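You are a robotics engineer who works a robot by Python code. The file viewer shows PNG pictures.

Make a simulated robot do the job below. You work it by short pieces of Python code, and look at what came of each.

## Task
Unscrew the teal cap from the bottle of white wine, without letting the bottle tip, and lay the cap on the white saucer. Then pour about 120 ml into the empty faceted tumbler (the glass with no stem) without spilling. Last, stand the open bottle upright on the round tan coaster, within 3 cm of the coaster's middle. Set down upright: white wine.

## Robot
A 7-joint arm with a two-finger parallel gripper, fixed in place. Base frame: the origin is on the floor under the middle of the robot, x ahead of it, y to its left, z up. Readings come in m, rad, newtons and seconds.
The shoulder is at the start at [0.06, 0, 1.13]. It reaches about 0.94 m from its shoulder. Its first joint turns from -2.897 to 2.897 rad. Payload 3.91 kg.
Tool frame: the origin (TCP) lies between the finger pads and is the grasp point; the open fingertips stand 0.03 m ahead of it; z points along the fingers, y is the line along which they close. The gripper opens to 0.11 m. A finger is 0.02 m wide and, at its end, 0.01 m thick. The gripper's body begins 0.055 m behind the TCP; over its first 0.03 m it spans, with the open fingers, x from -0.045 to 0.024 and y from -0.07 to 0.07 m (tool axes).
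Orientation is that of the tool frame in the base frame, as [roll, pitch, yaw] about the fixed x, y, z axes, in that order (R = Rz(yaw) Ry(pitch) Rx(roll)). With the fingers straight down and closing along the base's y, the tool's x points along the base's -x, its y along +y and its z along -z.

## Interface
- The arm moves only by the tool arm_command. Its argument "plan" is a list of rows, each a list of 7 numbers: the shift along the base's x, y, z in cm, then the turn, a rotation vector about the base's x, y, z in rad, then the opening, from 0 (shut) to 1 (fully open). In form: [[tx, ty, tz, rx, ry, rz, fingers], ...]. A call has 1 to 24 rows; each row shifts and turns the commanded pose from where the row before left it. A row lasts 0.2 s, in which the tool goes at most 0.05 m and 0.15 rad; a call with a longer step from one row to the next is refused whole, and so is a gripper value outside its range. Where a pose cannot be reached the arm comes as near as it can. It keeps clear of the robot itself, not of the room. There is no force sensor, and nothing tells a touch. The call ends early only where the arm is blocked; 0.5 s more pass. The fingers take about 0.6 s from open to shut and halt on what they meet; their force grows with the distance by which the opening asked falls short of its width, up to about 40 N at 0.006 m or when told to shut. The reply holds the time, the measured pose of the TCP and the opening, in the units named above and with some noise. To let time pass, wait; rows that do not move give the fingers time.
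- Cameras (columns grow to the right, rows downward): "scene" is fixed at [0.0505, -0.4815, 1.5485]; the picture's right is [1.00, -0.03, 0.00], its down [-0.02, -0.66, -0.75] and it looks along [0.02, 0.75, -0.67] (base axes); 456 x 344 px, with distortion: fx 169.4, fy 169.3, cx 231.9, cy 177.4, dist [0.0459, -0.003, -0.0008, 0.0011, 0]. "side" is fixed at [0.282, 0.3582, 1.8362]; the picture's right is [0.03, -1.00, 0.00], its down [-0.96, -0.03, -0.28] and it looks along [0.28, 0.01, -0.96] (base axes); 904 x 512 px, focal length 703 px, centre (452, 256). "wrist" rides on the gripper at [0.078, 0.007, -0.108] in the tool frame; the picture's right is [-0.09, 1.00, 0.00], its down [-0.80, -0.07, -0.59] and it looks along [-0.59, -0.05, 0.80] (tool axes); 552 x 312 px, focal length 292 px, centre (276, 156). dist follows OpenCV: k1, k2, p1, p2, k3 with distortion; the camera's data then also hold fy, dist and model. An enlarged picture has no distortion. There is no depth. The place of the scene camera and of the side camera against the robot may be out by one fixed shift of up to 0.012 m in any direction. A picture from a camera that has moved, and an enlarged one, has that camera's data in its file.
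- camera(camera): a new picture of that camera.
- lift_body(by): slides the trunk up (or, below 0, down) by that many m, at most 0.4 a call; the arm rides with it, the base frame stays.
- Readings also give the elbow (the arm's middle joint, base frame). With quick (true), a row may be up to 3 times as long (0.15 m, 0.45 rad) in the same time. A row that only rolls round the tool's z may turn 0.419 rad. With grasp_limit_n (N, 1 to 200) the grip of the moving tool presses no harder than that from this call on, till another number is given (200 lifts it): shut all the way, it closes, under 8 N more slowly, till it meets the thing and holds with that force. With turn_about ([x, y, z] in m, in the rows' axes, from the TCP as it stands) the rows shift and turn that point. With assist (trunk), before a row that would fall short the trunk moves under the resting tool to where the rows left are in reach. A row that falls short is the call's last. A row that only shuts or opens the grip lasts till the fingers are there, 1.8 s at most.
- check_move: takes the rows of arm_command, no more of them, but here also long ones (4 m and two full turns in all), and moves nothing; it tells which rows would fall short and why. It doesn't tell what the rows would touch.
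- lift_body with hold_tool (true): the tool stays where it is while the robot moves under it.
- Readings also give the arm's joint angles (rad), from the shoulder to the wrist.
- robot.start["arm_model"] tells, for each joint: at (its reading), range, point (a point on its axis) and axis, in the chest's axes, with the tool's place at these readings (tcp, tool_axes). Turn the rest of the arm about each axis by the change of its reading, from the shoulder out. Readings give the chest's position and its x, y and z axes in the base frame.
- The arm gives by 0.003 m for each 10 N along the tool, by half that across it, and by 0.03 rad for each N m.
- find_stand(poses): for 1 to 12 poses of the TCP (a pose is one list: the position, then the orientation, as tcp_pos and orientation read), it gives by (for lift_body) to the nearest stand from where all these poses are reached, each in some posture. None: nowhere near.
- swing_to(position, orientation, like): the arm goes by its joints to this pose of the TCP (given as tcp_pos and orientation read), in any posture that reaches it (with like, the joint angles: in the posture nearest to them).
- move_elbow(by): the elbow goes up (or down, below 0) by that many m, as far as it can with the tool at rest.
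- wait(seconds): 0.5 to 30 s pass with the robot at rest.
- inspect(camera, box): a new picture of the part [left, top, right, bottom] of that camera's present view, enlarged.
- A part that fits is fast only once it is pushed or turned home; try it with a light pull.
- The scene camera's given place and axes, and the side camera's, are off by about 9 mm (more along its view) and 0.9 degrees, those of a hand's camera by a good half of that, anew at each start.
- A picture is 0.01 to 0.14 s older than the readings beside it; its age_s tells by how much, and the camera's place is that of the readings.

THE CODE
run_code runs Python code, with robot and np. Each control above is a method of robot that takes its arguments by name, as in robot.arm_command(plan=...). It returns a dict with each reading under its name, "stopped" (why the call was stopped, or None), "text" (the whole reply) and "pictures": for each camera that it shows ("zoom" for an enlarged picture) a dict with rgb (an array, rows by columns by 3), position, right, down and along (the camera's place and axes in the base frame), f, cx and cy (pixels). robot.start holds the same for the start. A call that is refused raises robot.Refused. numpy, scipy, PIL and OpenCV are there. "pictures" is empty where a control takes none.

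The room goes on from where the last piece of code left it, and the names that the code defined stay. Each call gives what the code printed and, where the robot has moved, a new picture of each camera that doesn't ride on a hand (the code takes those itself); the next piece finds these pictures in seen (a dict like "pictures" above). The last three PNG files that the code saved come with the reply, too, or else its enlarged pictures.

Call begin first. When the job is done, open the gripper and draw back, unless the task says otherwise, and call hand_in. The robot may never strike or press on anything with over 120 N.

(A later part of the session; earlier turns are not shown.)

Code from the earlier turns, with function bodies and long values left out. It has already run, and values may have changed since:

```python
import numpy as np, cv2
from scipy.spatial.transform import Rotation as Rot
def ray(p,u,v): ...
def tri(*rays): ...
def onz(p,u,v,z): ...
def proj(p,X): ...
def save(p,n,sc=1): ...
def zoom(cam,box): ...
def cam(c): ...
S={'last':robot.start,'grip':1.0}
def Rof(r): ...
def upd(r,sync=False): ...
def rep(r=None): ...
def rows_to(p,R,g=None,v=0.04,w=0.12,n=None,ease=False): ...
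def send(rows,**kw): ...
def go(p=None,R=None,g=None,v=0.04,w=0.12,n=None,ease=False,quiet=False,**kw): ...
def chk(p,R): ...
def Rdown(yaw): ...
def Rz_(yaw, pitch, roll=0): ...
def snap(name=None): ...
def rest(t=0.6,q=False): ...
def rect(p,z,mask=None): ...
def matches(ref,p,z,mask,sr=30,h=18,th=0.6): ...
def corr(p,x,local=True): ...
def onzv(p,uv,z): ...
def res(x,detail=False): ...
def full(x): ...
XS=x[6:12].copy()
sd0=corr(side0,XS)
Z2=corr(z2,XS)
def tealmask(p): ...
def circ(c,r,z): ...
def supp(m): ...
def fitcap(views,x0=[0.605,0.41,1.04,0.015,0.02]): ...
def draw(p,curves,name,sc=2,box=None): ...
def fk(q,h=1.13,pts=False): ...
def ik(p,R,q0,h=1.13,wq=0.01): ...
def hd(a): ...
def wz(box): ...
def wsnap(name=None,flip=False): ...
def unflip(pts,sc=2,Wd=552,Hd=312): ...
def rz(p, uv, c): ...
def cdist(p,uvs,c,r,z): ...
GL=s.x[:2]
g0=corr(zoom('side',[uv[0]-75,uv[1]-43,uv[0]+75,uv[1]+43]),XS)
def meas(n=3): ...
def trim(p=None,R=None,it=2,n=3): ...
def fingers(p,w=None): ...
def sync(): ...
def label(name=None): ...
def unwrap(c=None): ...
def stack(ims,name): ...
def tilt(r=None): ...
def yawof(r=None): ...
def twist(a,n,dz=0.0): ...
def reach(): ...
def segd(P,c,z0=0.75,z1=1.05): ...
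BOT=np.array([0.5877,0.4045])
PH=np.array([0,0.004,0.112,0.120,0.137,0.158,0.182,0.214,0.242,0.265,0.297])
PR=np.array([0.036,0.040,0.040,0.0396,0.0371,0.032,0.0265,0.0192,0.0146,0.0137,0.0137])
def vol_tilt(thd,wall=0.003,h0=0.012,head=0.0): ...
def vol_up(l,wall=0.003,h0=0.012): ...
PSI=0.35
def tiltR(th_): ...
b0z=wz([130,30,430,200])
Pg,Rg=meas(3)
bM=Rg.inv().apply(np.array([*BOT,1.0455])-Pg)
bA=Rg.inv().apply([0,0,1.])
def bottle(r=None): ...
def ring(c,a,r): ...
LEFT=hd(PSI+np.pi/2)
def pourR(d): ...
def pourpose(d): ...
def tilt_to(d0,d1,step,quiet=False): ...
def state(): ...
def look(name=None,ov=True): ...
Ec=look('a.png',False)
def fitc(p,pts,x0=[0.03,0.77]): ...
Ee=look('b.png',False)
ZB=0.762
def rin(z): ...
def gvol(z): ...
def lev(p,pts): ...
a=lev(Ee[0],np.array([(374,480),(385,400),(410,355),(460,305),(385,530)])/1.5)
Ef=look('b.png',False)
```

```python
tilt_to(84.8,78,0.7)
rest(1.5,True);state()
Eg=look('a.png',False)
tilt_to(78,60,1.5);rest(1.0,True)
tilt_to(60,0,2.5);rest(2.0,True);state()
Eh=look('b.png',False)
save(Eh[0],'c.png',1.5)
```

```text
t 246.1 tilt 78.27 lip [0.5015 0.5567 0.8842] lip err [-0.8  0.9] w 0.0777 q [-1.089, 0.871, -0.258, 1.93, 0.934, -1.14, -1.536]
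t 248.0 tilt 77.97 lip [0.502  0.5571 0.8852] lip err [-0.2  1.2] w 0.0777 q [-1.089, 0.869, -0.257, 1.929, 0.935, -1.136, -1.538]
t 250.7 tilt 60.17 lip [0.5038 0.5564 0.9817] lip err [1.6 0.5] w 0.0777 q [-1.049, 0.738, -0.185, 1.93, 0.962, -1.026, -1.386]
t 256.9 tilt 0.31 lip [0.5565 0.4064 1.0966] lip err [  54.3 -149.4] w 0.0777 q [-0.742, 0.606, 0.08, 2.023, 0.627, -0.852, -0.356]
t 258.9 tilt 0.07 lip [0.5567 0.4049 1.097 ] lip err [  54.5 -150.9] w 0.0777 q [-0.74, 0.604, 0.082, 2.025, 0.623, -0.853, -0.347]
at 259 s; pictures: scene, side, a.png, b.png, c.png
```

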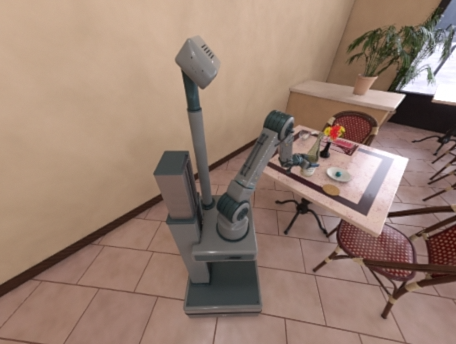

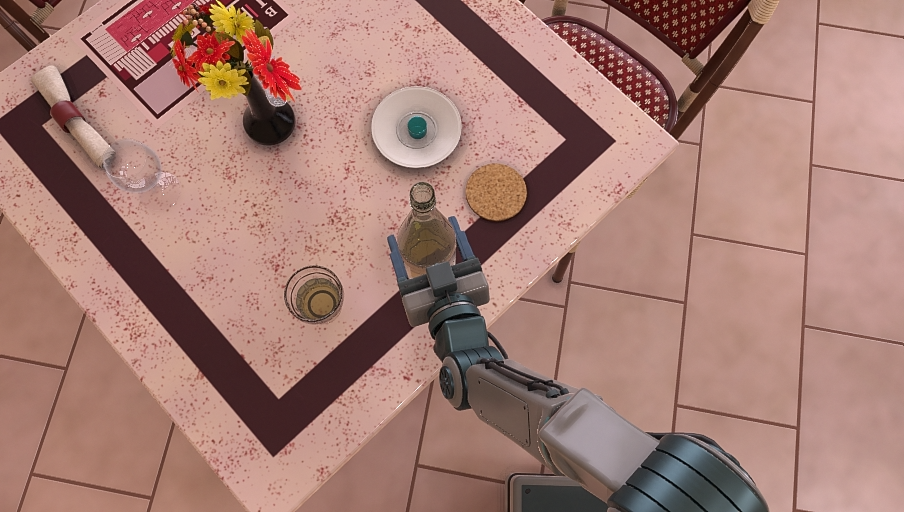

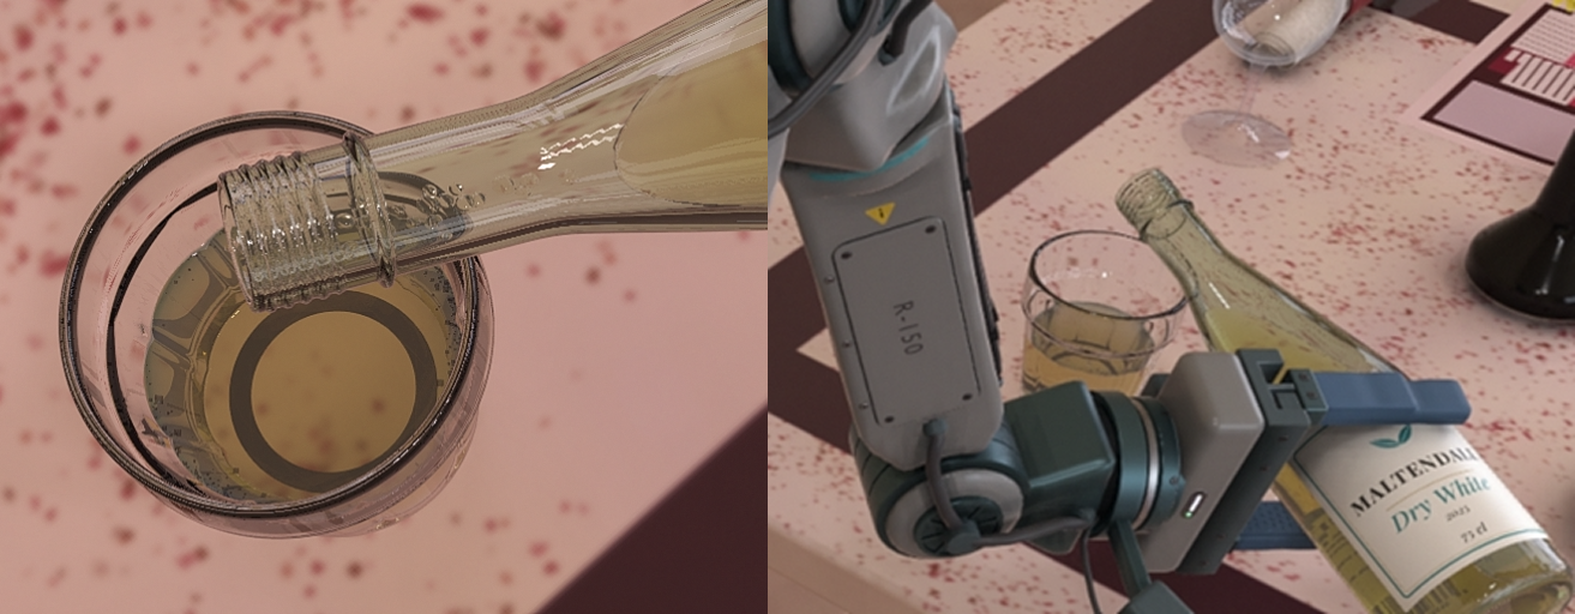

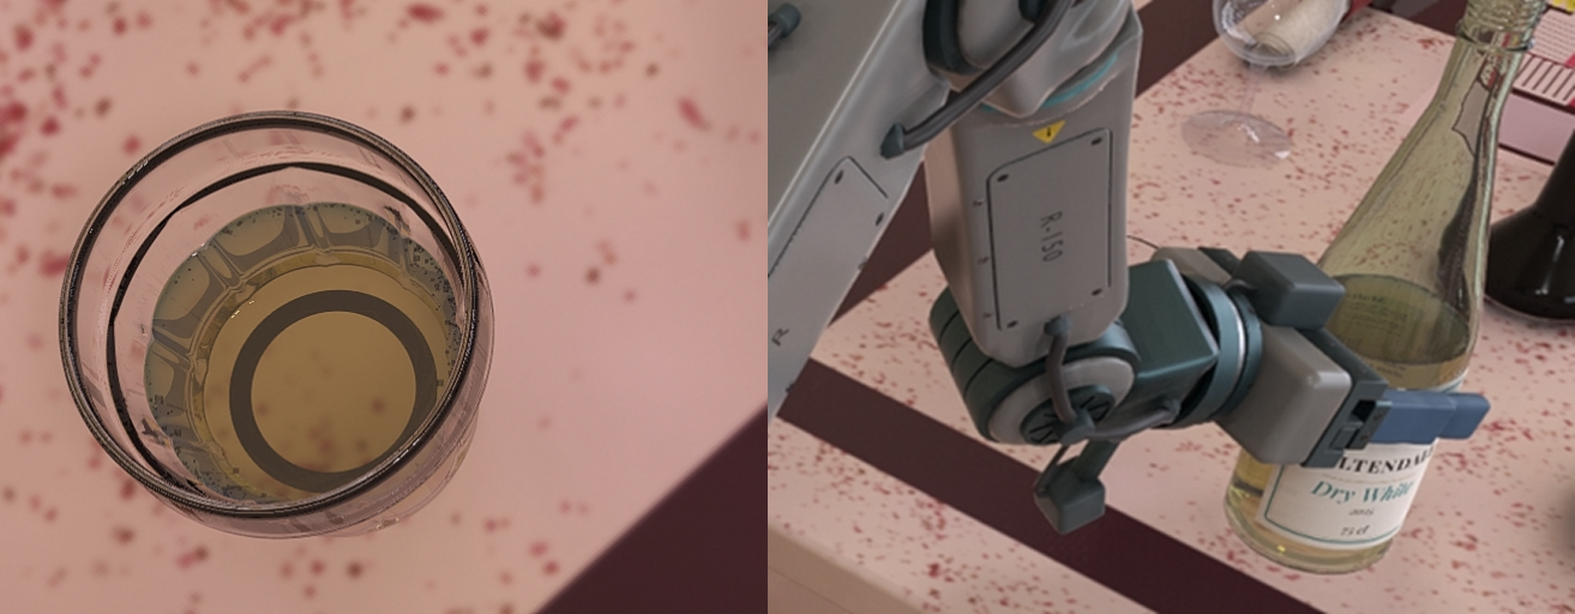

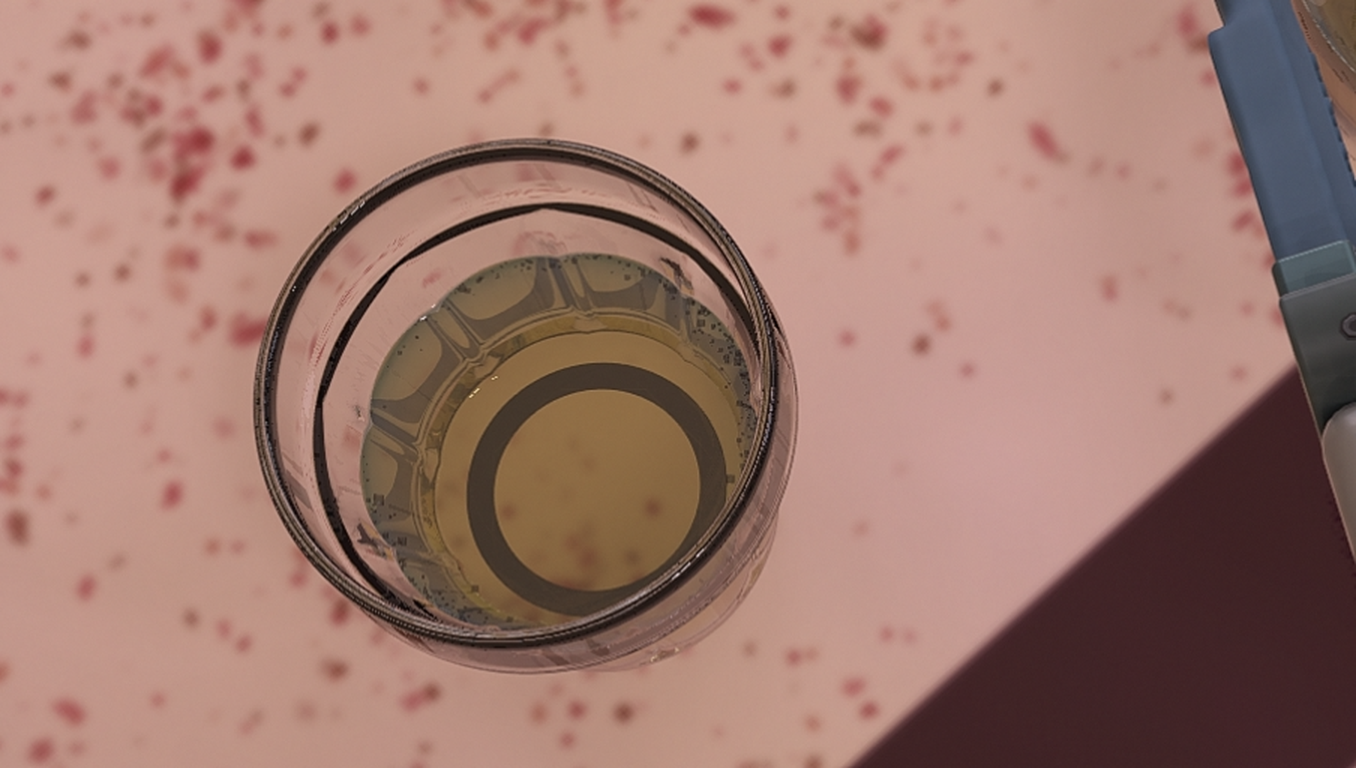

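```python
a=lev(Eh[0],np.array([(360,470),(374,385),(400,342),(460,283),(520,257),(600,254),(650,266),(372,520)])/1.5);print(a,gvol(a.mean()))
m,ax,t=bottle();base=m-0.2955*ax;print(base)
sb=zoom('scene',[295,135,340,180]);save(sb,'b.png',2)
Rv=Rot.from_euler('z',0.1)*Rot.from_rotvec(0.25*LEFT)*Rg
go([0.47,0.39,0.885],Rv,v=0.01,w=0.04,ease=True);rest(1.5)
w1=wsnap()
uv=proj(w1,[*GL,0.795]);print(uv)
u0=min(uv[0]-100,352);v0=max(0,uv[1]-58)
w1z=wz([u0,v0,u0+200,v0+113]);save(w1z['rgb'][::-1,::-1].copy(),'a.png',2)
```

```text
[0.8035 0.8027 0.8015 0.8017 0.8013 0.7997 0.7997 0.8031] 115.3819342243461
[0.5603 0.3949 0.8015]
t 261.9 pos [0.4709, 0.3892, 0.8868] err mm [ 0.9 -0.8  1.8] rot err [-0.003 -0.001 -0.006] w 0.0777 q [-0.792, 0.464, 0.12, 2.189, 0.742, -0.646, -0.436] stop None
t 263.4 pos [0.4708, 0.3893, 0.8868] err mm [ 0.8 -0.7  1.8] rot err [-0.003 -0.001 -0.006] w 0.0777 q [-0.792, 0.464, 0.12, 2.189, 0.742, -0.646, -0.436] stop None
view 20 [0.3467 0.3382 0.875 ]
[451.4979  13.3329]
at 263 s; pictures: scene, side, b.png, a.png
```

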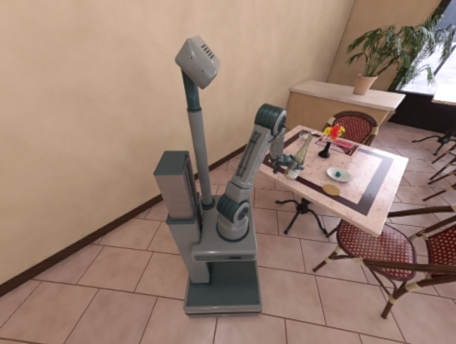

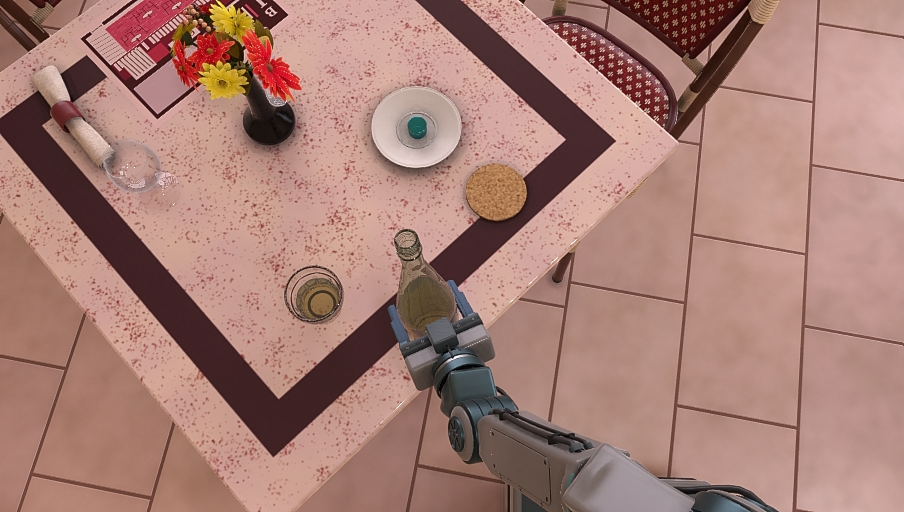

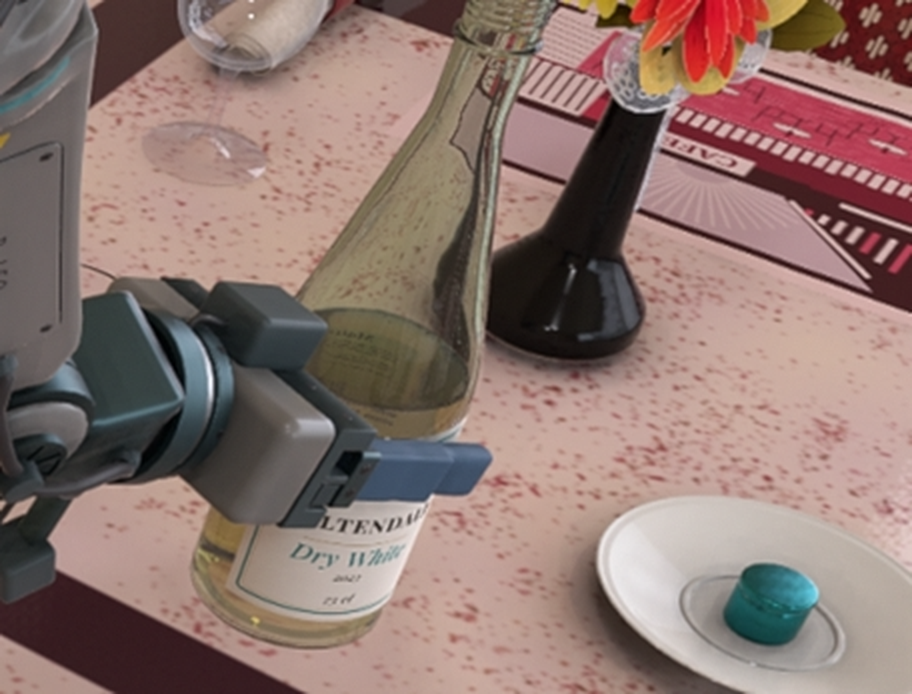

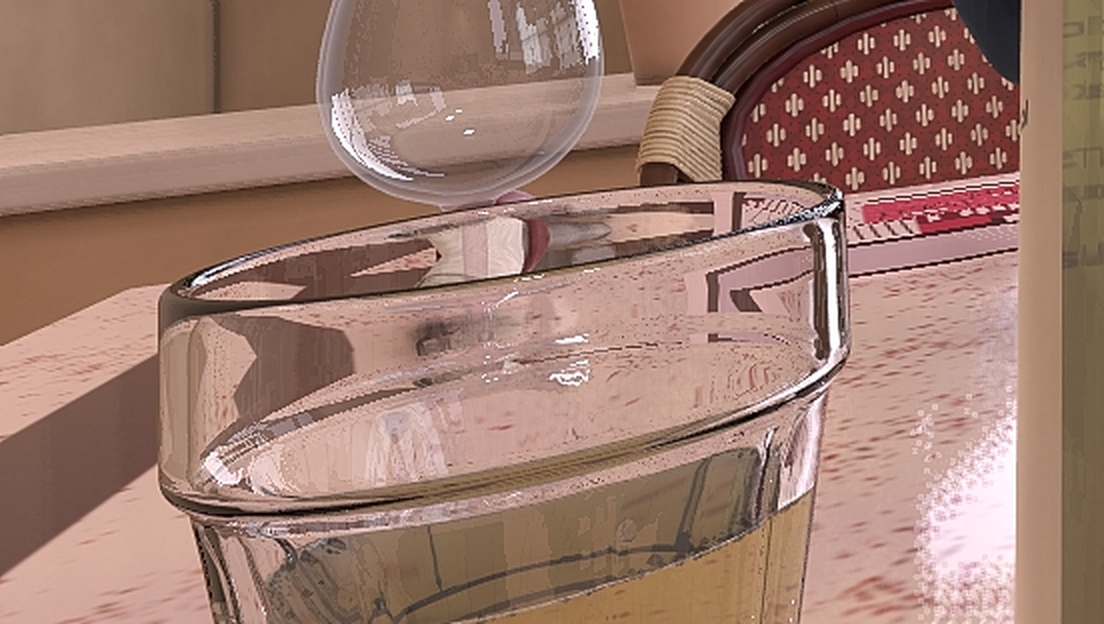

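```python
pts=unflip([(600,587),(700,552),(500,615),(780,510)])
zs=np.linspace(0.78,0.82,161)
print('near edge',[zs[np.argmin([cdist(w1z,[u],GL,rin(z)+0.001,z)[0]+(0 if z>0.795 else 99) for z in zs])] for u in pts[:3]])
i1=draw(w1z,[circ(GL,0.0415,0.8400),circ(GL,rin(0.802),0.802)],None,2)[::-1,::-1].copy();save(i1,'a.png')
go([0.56,0.37,0.885],Rg,v=0.01,w=0.04,ease=True);rest(3.0)
m,ax,t=bottle();base=m-0.2955*ax;print(base,t)
uv=proj(sd0,base+0.15*ax);k4=corr(zoom('side',[uv[0]-75,uv[1]-43,uv[0]+75,uv[1]+43]),XS)
save(k4,'b.png',1.5)
sb=zoom('scene',[295,135,340,180]);save(sb,'c.png',2)
```

```text
near edge [np.float64(0.7985), np.float64(0.7985), np.float64(0.79825)]
t 266.6 pos [0.5603, 0.3707, 0.8846] err mm [ 0.3  0.7 -0.4] rot err [ 0.003  0.    -0.005] w 0.0777 q [-0.696, 0.628, 0.084, 2.072, 0.538, -0.901, -0.276] stop None
t 269.6 pos [0.5605, 0.3709, 0.8848] err mm [ 0.5  0.9 -0.2] rot err [ 0.003  0.    -0.005] w 0.0777 q [-0.696, 0.628, 0.084, 2.072, 0.538, -0.901, -0.276] stop None
[0.5641 0.3731 0.7814] 0.19569570590289237
at 270 s; pictures: scene, side, a.png, b.png, c.png
```

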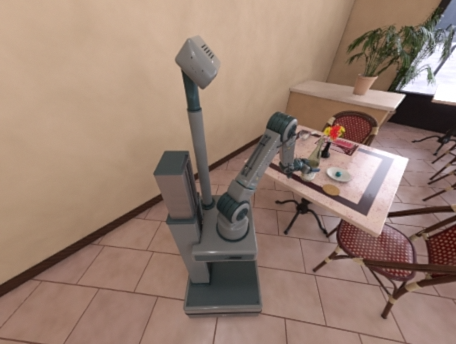

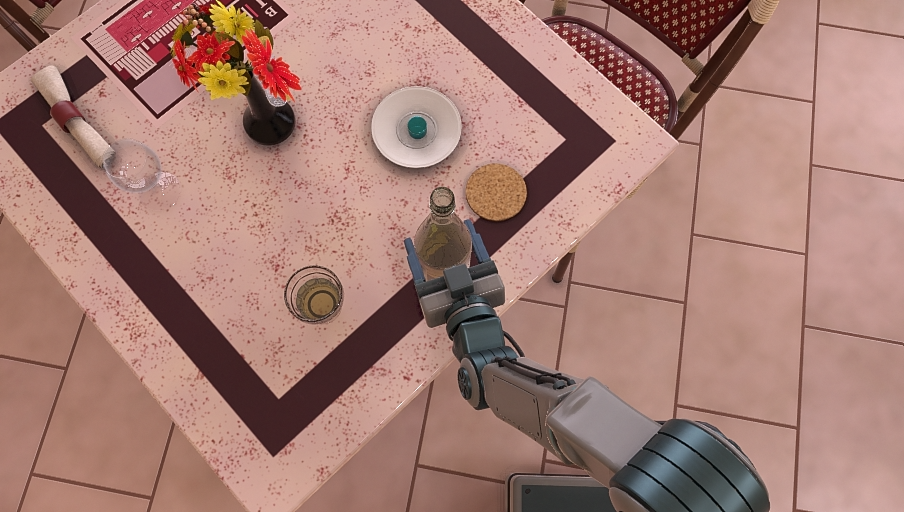

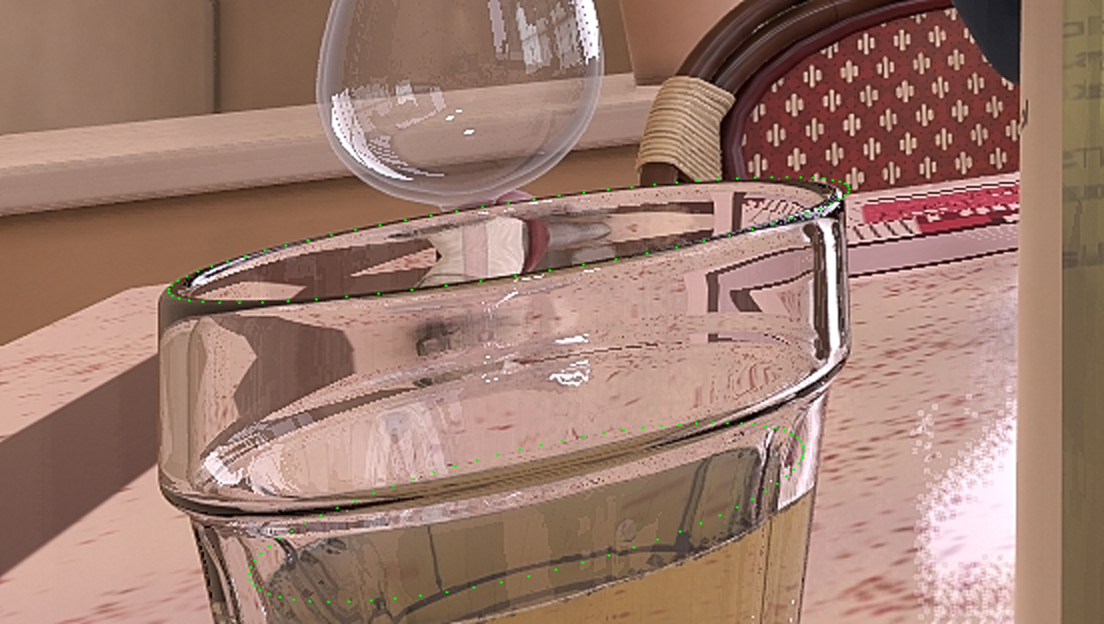

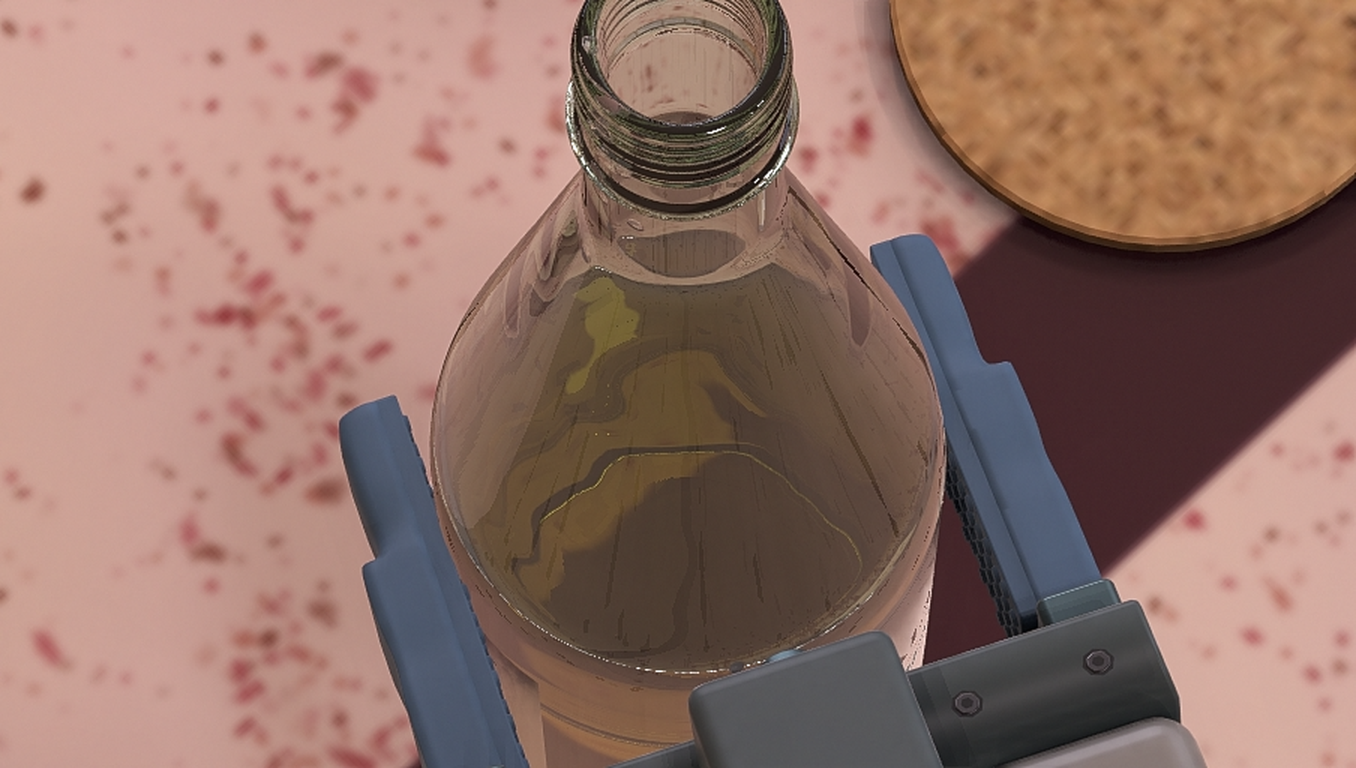

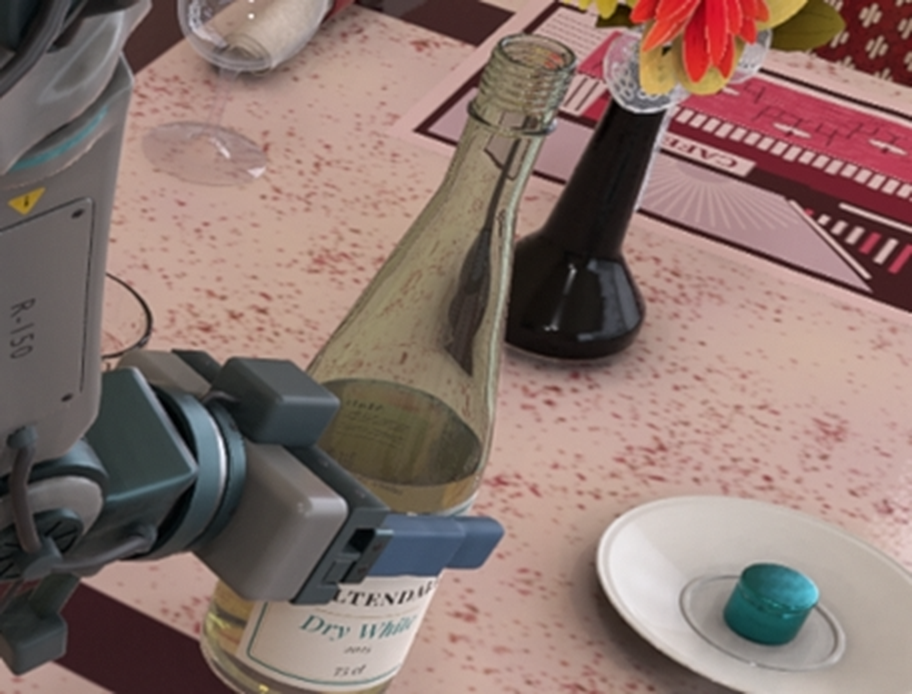

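```python
def blev(p,pts,base,dr):
    hs=np.linspace(0.10,0.18,161);o=[]
    for u in pts:
        o.append(hs[np.argmin([cdist(p,[u],base[:2],np.interp(h_,PH,PR)-dr,base[2]+h_)[0] for h_ in hs])])
    return np.array(o)
for dr in (0.0,0.001,0.002):
    a0=blev(Z2,np.array([(418,316),(380,309),(460,306)],float),np.array([0.587,0.4035,0.75]),dr)
    a1=blev(k4,np.array([(670,673),(600,661),(820,636)])/1.5,base,dr)
    print(dr,a0,a1,[round(vol_up(a0.mean(),w_)-vol_up(a1.mean(),w_),1) for w_ in (0.002,0.003,0.004)])
# scene camera: near edge of the wine against the mouth
def blev_scene(p,mouth_uv,edge_uv,base):
    m=base+[0,0,0.2955];d=np.array(mouth_uv)-proj(p,m)
    return blev(p,np.array(edge_uv)-d,base,0.001)
print(blev_scene(sb,(534/2,53/2),np.array([(400,484),(440,484)])/2,base))
```

```text
0.0 [0.16   0.1585 0.1595] [0.1265 0.1265 0.1255] [np.float64(117.6), np.float64(110.8), np.float64(104.1)]
0.001 [0.158  0.1565 0.1575] [0.124 0.124 0.123] [np.float64(122.7), np.float64(115.6), np.float64(108.7)]
0.002 [0.156  0.1545 0.1555] [0.122  0.1215 0.12  ] [np.float64(127.8), np.float64(120.5), np.float64(113.4)]
[0.1255 0.1265]
at 270 s; pictures: none, as the robot has not moved
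```

```python
kc=corr(zoom('side',[425,150,575,235]),XS)
hsv=cv2.cvtColor(kc['rgb'],cv2.COLOR_RGB2HSV);mk=((hsv[...,0]>8)&(hsv[...,0]<25)&(hsv[...,1]>105)&(hsv[...,2]>90)).astype(np.uint8)
mk=cv2.morphologyEx(mk,cv2.MORPH_OPEN,np.ones((7,7)));n_,l_,st_,c_=cv2.connectedComponentsWithStats(mk);k_=1+st_[1:,4].argmax()
COA=onz(kc,*(c_[k_]+0.5),0.754);print(COA,np.sqrt(st_[k_,4]/np.pi)*np.linalg.norm(COA-kc['position'])/kc['f'])
draw(kc,[circ(COA,0.05,0.755)],'a.png',1)
bB=bM-0.2955*bA
PCo=np.array([COA[0],COA[1],0.755])-Rg.apply(bB);print(PCo)
go(PCo+[0,0,0.025],Rg,v=0.015,ease=True);rest(1.0)
m,ax,t=bottle();print(m-0.2955*ax,ax)
save(zoom('scene',[305,150,360,205]),'b.png',2)
```

```text
[0.6988 0.2901 0.754 ] 0.048636800359057
[0.6952 0.2882 0.8584]
t 273.1 pos [0.6969, 0.289, 0.8832] err mm [ 1.7  0.8 -0.2] rot err [ 0.    -0.002 -0.006] w 0.0777 q [-0.421, 0.733, 0.047, 1.84, 0.171, -0.717, -0.131] stop None
t 274.1 pos [0.6968, 0.289, 0.8831] err mm [ 1.6  0.8 -0.3] rot err [ 0.    -0.002 -0.006] w 0.0777 q [-0.421, 0.733, 0.047, 1.84, 0.171, -0.719, -0.133] stop None
[0.7006 0.2909 0.7797] [-0.0021 -0.0002  1.    ]
at 274 s; pictures: scene, side, a.png, b.png
```

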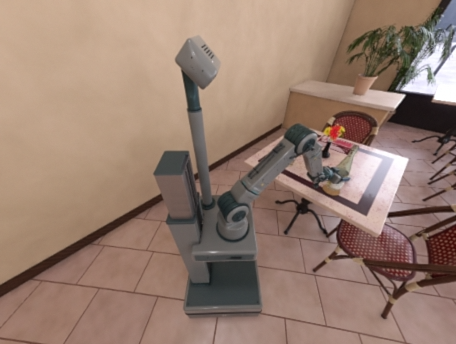

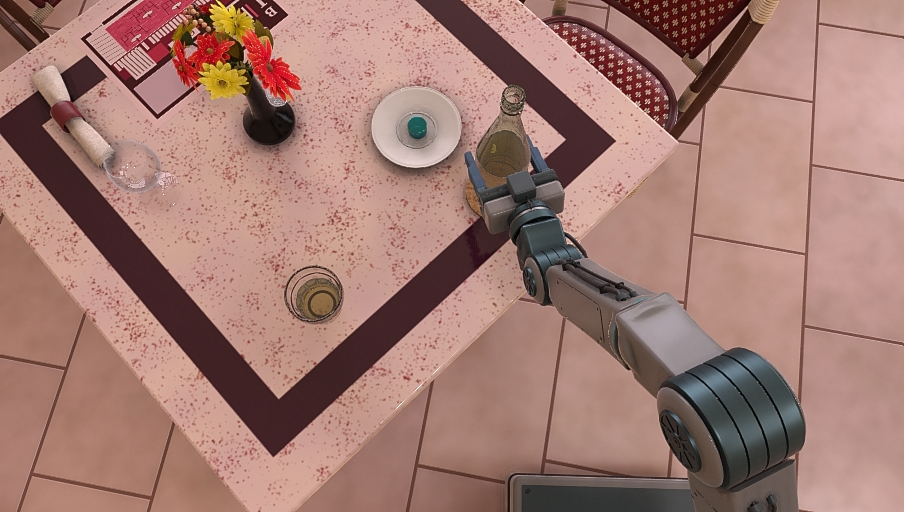

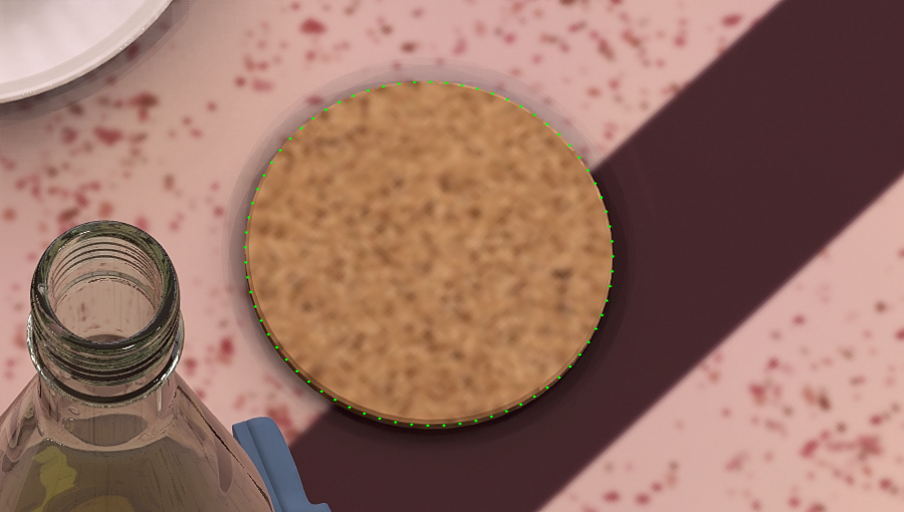

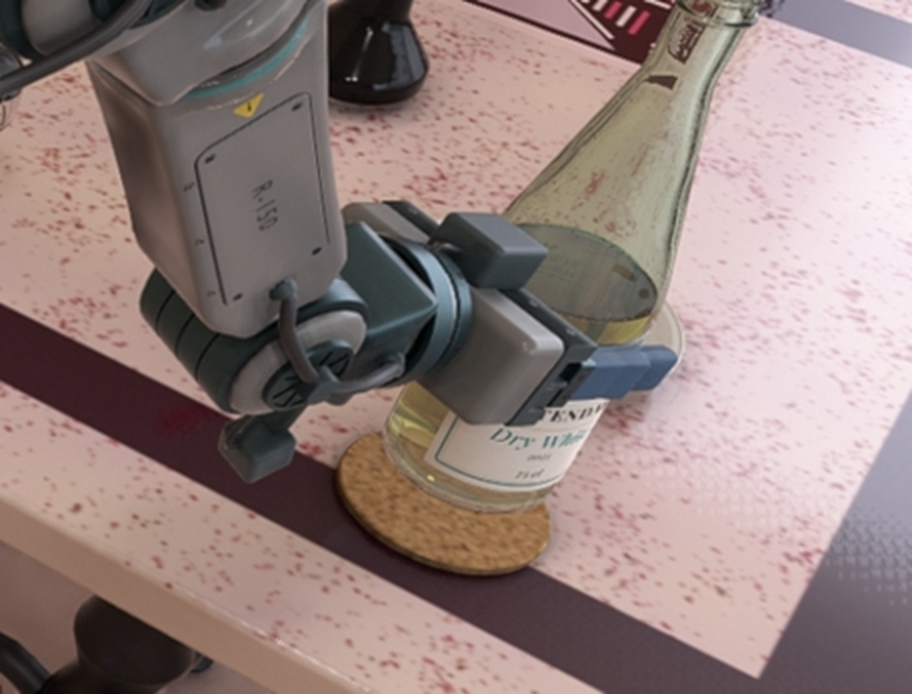

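```python
go(PCo+[-0.001,-0.0005,0.004],v=0.006,ease=True)
for i in range(6):
    z0=S['last']['tcp_pos'][2]
    go(S['p']+[0,0,-0.002],n=2)
    if S['last']['tcp_pos'][2]-S['p'][2]>0.002: break
m,ax,t=bottle();print(m-0.2955*ax,ax)
save(zoom('scene',[305,150,360,205]),'b.png',2)
```

```text
t 275.8 pos [0.6946, 0.289, 0.8626] err mm [0.4 1.3 0.2] rot err [ 0.    -0.002 -0.006] w 0.0777 q [-0.421, 0.771, 0.049, 1.843, 0.166, -0.759, -0.126] stop None
t 276.5 pos [0.6937, 0.2893, 0.8612] err mm [-0.5  1.6  0.8] rot err [ 0.    -0.002 -0.006] w 0.0777 q [-0.421, 0.777, 0.049, 1.841, 0.166, -0.763, -0.126] stop None
t 277.1 pos [0.6952, 0.2886, 0.859] err mm [1.  0.9 0.6] rot err [ 0.    -0.002 -0.006] w 0.0777 q [-0.419, 0.782, 0.049, 1.838, 0.164, -0.764, -0.124] stop None
t 277.8 pos [0.6949, 0.2882, 0.8588] err mm [0.7 0.5 2.4] rot err [ 0.001 -0.004 -0.006] w 0.0777 q [-0.419, 0.784, 0.049, 1.84, 0.162, -0.768, -0.124] stop None
[0.6989 0.2902 0.7554] [-0.004  -0.0009  1.    ]
at 278 s; pictures: scene, side, b.png
```

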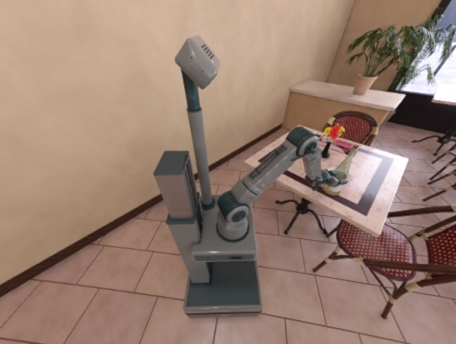

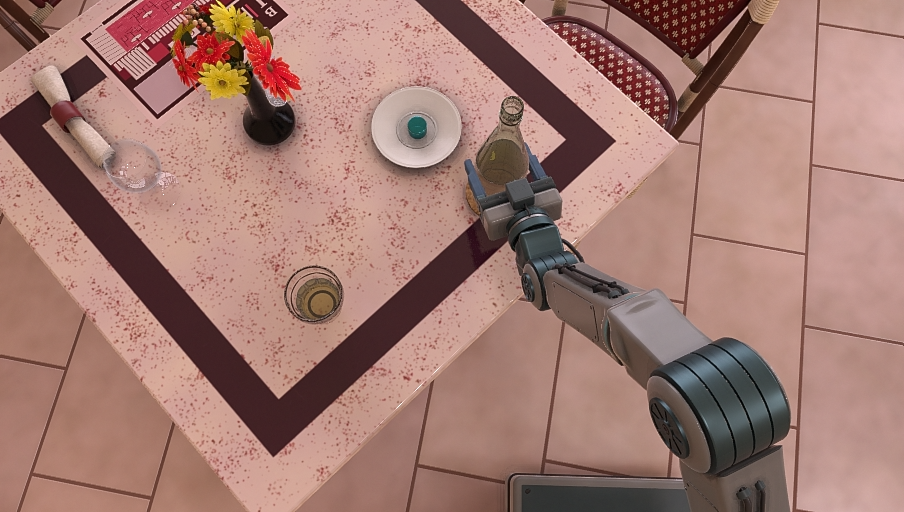

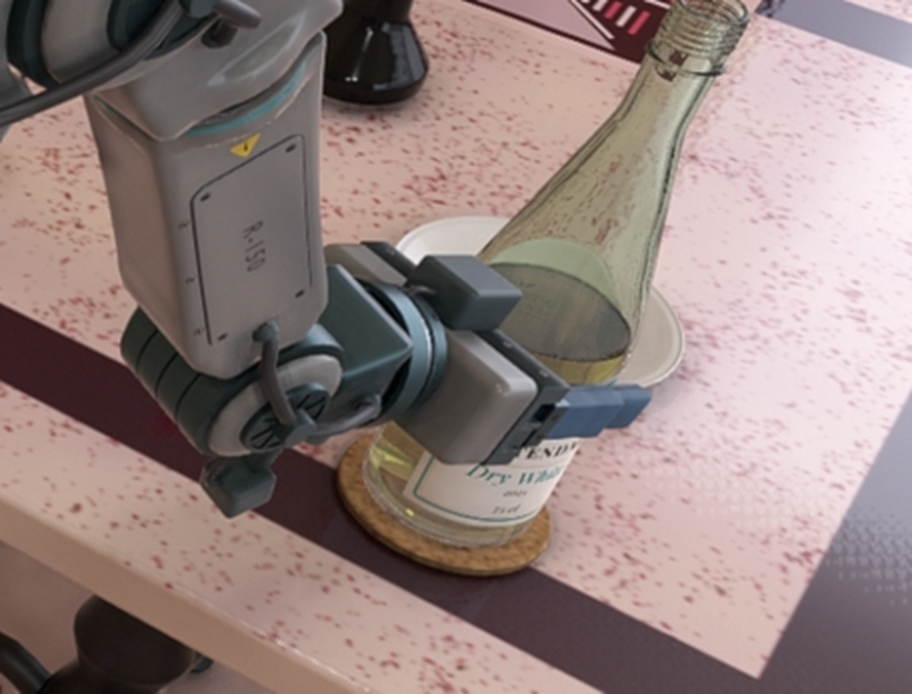

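```python
send([[0,0,0.05,0,0,0,0],[0,0,0,0,0,0,0.70],[0,0,0,0,0,0,0.74],[0,0,0,0,0,0,0.8],[0,0,0,0,0,0,1.0],[0,0,0,0,0,0,1.0]]);rep()
go(S['p']-0.12*hd(PSI)+[0,0,0.02],v=0.015,ease=True)
go(S['p']+[0,0,0.02],Rz_(PSI,0.55),v=0.015,w=0.06);rest(1.0)
f1=wsnap();f1z=wz([130,0,430,170])
save(draw(f1z,[circ(COA,np.interp(h_,PH,PR),0.7555+h_) for h_ in (0.125,)],None,2)[::-1,::-1].copy(),'a.png')
kc=corr(zoom('side',[390,80,620,240]),XS);draw(kc,[circ(COA,0.05,0.755),circ(COA,0.011,1.051)],'b.png',1.3)
go(np.array([*GL,0.87])-0.17*hd(0.75),Rz_(0.75,0.68),v=0.025,w=0.06,ease=True);rest(1.0)
f2=wsnap();uv=proj(f2,[*GL,0.795]);print(uv)
f2z=wz([uv[0]-115,max(0,uv[1]-65),uv[0]+115,max(0,uv[1]-65)+130]);save(f2z['rgb'][::-1,::-1].copy(),'c.png',2)
```

```text
t 280.3 pos [0.6939, 0.2894, 0.8571] err mm [-0.3  1.7  0.2] rot err [ 0.001 -0.007 -0.005] w 0.1098 q [-0.421, 0.787, 0.049, 1.84, 0.166, -0.773, -0.124] stop None
t 283.2 pos [0.5828, 0.2477, 0.8771] err mm [1.3 1.2 0.2] rot err [ 0.001 -0.007 -0.004] w 0.1098 q [-0.435, 0.581, 0.065, 2.251, 0.178, -0.981, -0.098] stop None
t 284.6 pos [0.5814, 0.2471, 0.8944] err mm [-0.1  0.6 -2.5] rot err [-0.001 -0.006 -0.005] w 0.1098 q [-0.447, 0.443, 0.044, 2.183, 0.26, -0.522, -0.173] stop None
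t 285.6 pos [0.5816, 0.2471, 0.8943] err mm [ 0.1  0.6 -2.6] rot err [ 0.001 -0.007 -0.003] w 0.1098 q [-0.445, 0.443, 0.045, 2.183, 0.26, -0.524, -0.173] stop None
view 21 [0.4547 0.2095 0.8849]
t 289.6 pos [0.3786, 0.4419, 0.8708] err mm [1.5 0.  0.8] rot err [ 0.003 -0.004 -0.001] w 0.1098 q [-0.913, 0.429, 0.134, 2.231, 0.599, -0.473, -0.407] stop None
t 290.6 pos [0.3784, 0.442, 0.8708] err mm [1.3 0.1 0.8] rot err [ 0.003 -0.004 -0.001] w 0.1098 q [-0.913, 0.429, 0.134, 2.231, 0.599, -0.473, -0.407] stop None
view 22 [0.2756 0.3555 0.8781]
[284.4352  89.8088]
at 291 s; pictures: scene, side, a.png, b.png, c.png
```

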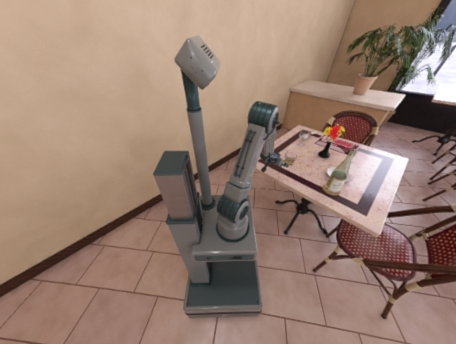

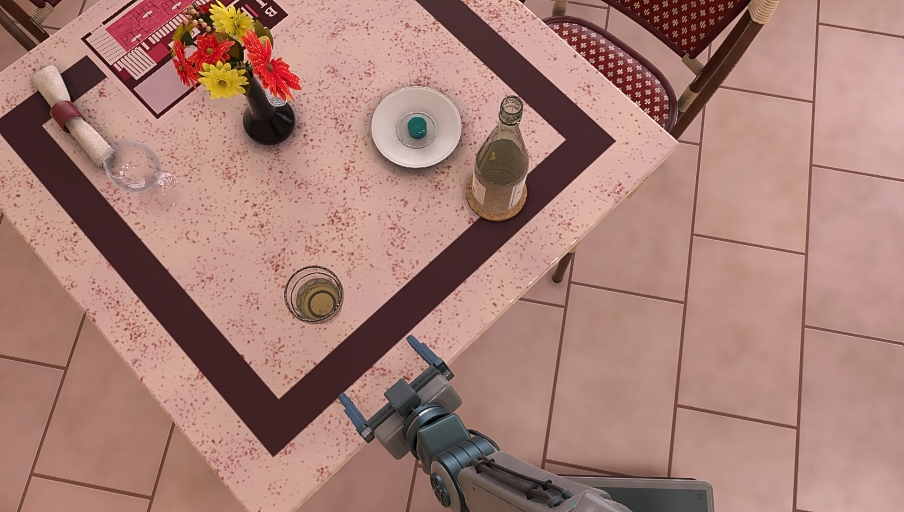

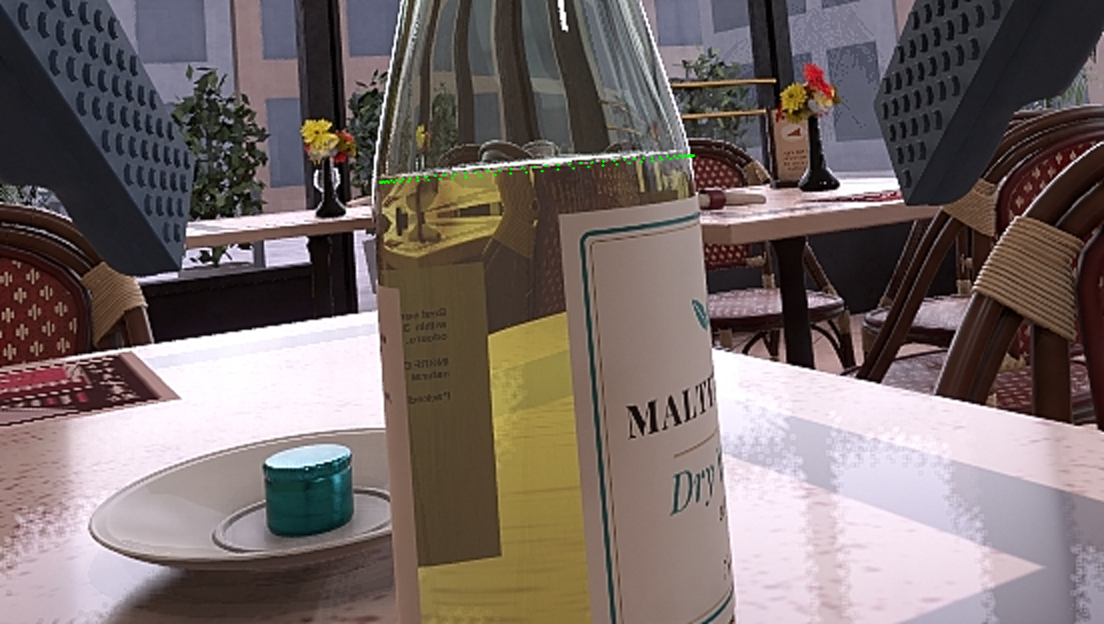

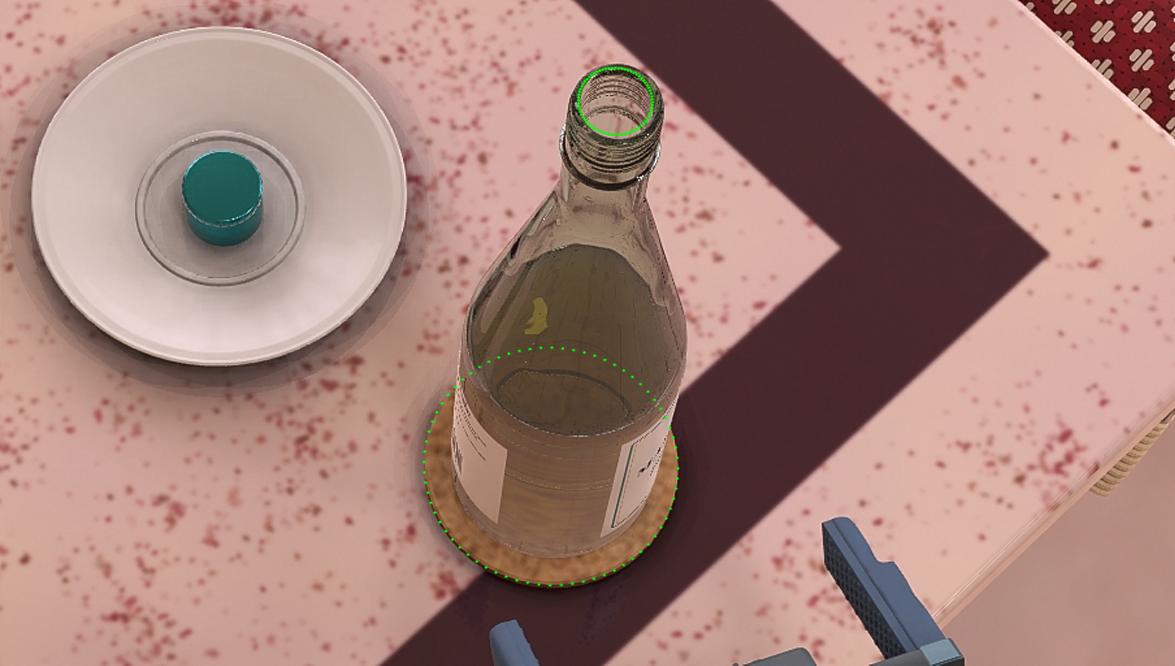

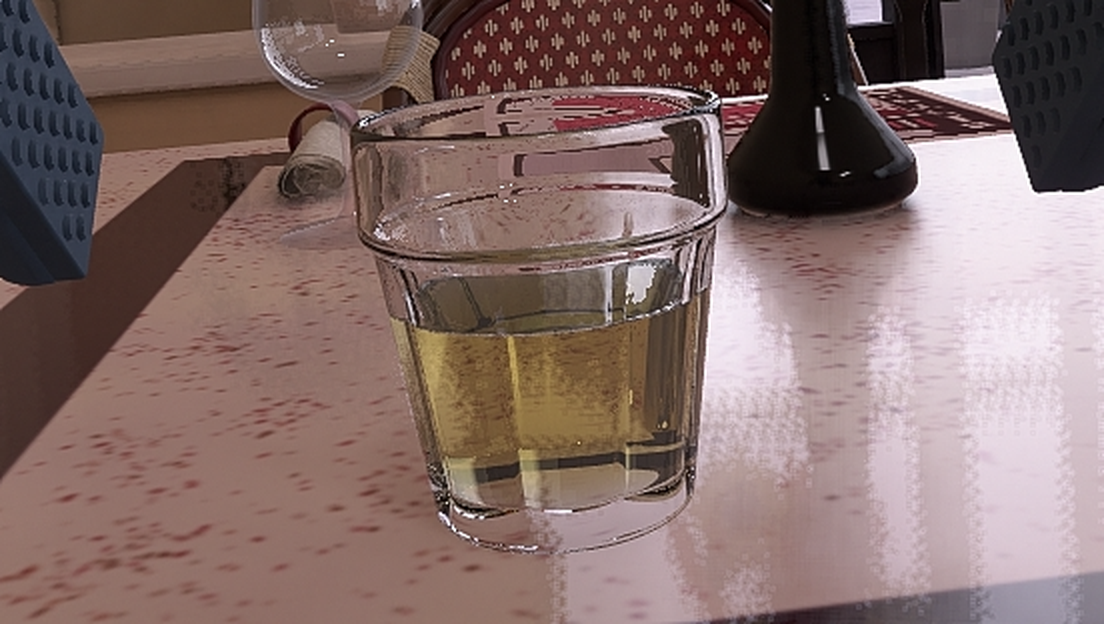

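```python
def zat(p,u,c,rf,lo,hi):
    zs=np.linspace(lo,hi,201);return zs[np.argmin([cdist(p,[u],c,rf(z),z)[0] for z in zs])]
for dr in (0.001,0.003):
    print('level',[zat(f2z,u,GL,lambda z:rin(z)+dr,0.79,0.81) for u in unflip([(540,334),(460,334),(620,323)])])
    print('floor',[zat(f2z,u,GL,lambda z:rin(z)+dr,0.752,0.77) for u in unflip([(540,512),(600,505)])])
print('base',[zat(f2z,u,GL,lambda z:0.028,0.745,0.76) for u in unflip([(560,553)])])
print('rim',[zat(f2z,u,GL,lambda z:0.041,0.83,0.845) for u in unflip([(540,132)])])
for pt in [(391,322),(710,288),(434,490),(696,470),(352,135),(722,105),(404,380),(705,360)]: print(pt,np.array(rz(f2z,unflip([pt])[0],GL)))
for pt in [(378,180),(690,153)]: print('bottle',np.array(rz(f1z,unflip([pt])[0],COA[:2])))
for pt in [(400,459),(679,431)]: print('bottle0',np.array(rz(b0z,unflip([pt])[0],BOT)))
for w_ in (0.002,0.0027,0.003): print(w_,vol_up(0.158,w_)-vol_up(0.1255,w_),vol_up(0.297,w_))
uv=proj(f2,[*GL,0.835]);q=wz([uv[0]-50,uv[1]-26,uv[0]+50,uv[1]+30]);save(q['rgb'][::-1,::-1].copy(),'a.png',2)
uv=proj(f2,[*GL,0.775]);q2=wz([uv[0]-60,uv[1]-36,uv[0]+60,uv[1]+32]);save(q2['rgb'][::-1,::-1].copy(),'b.png',2)
```

```text
level [np.float64(0.799), np.float64(0.7989), np.float64(0.7989)]
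floor [np.float64(0.75965), np.float64(0.75974)]
level [np.float64(0.7996000000000001), np.float64(0.7996000000000001), np.float64(0.7996000000000001)]
floor [np.float64(0.76064), np.float64(0.76073)]
base [np.float64(0.75085)]
rim [np.float64(0.841025)]
(391, 322) [0.0358 0.7962]
(710, 288) [-0.0365  0.7974]
(434, 490) [0.0294 0.7569]
(696, 470) [-0.0303  0.7557]
(352, 135) [0.0408 0.8389]
(722, 105) [-0.0423  0.8387]
(404, 380) [0.034  0.7828]
(705, 360) [-0.0342  0.781 ]
bottle [0.0394 0.8811]
bottle [-0.038   0.8812]
bottle0 [0.0316 0.9083]
bottle0 [-0.032   0.9086]
0.002 116.73139032712163 774.640156608535
0.0027 111.95689842287527 740.7896076557715
0.003 109.94131813514196 726.5508357050405
at 291 s; pictures: a.png, b.png
```

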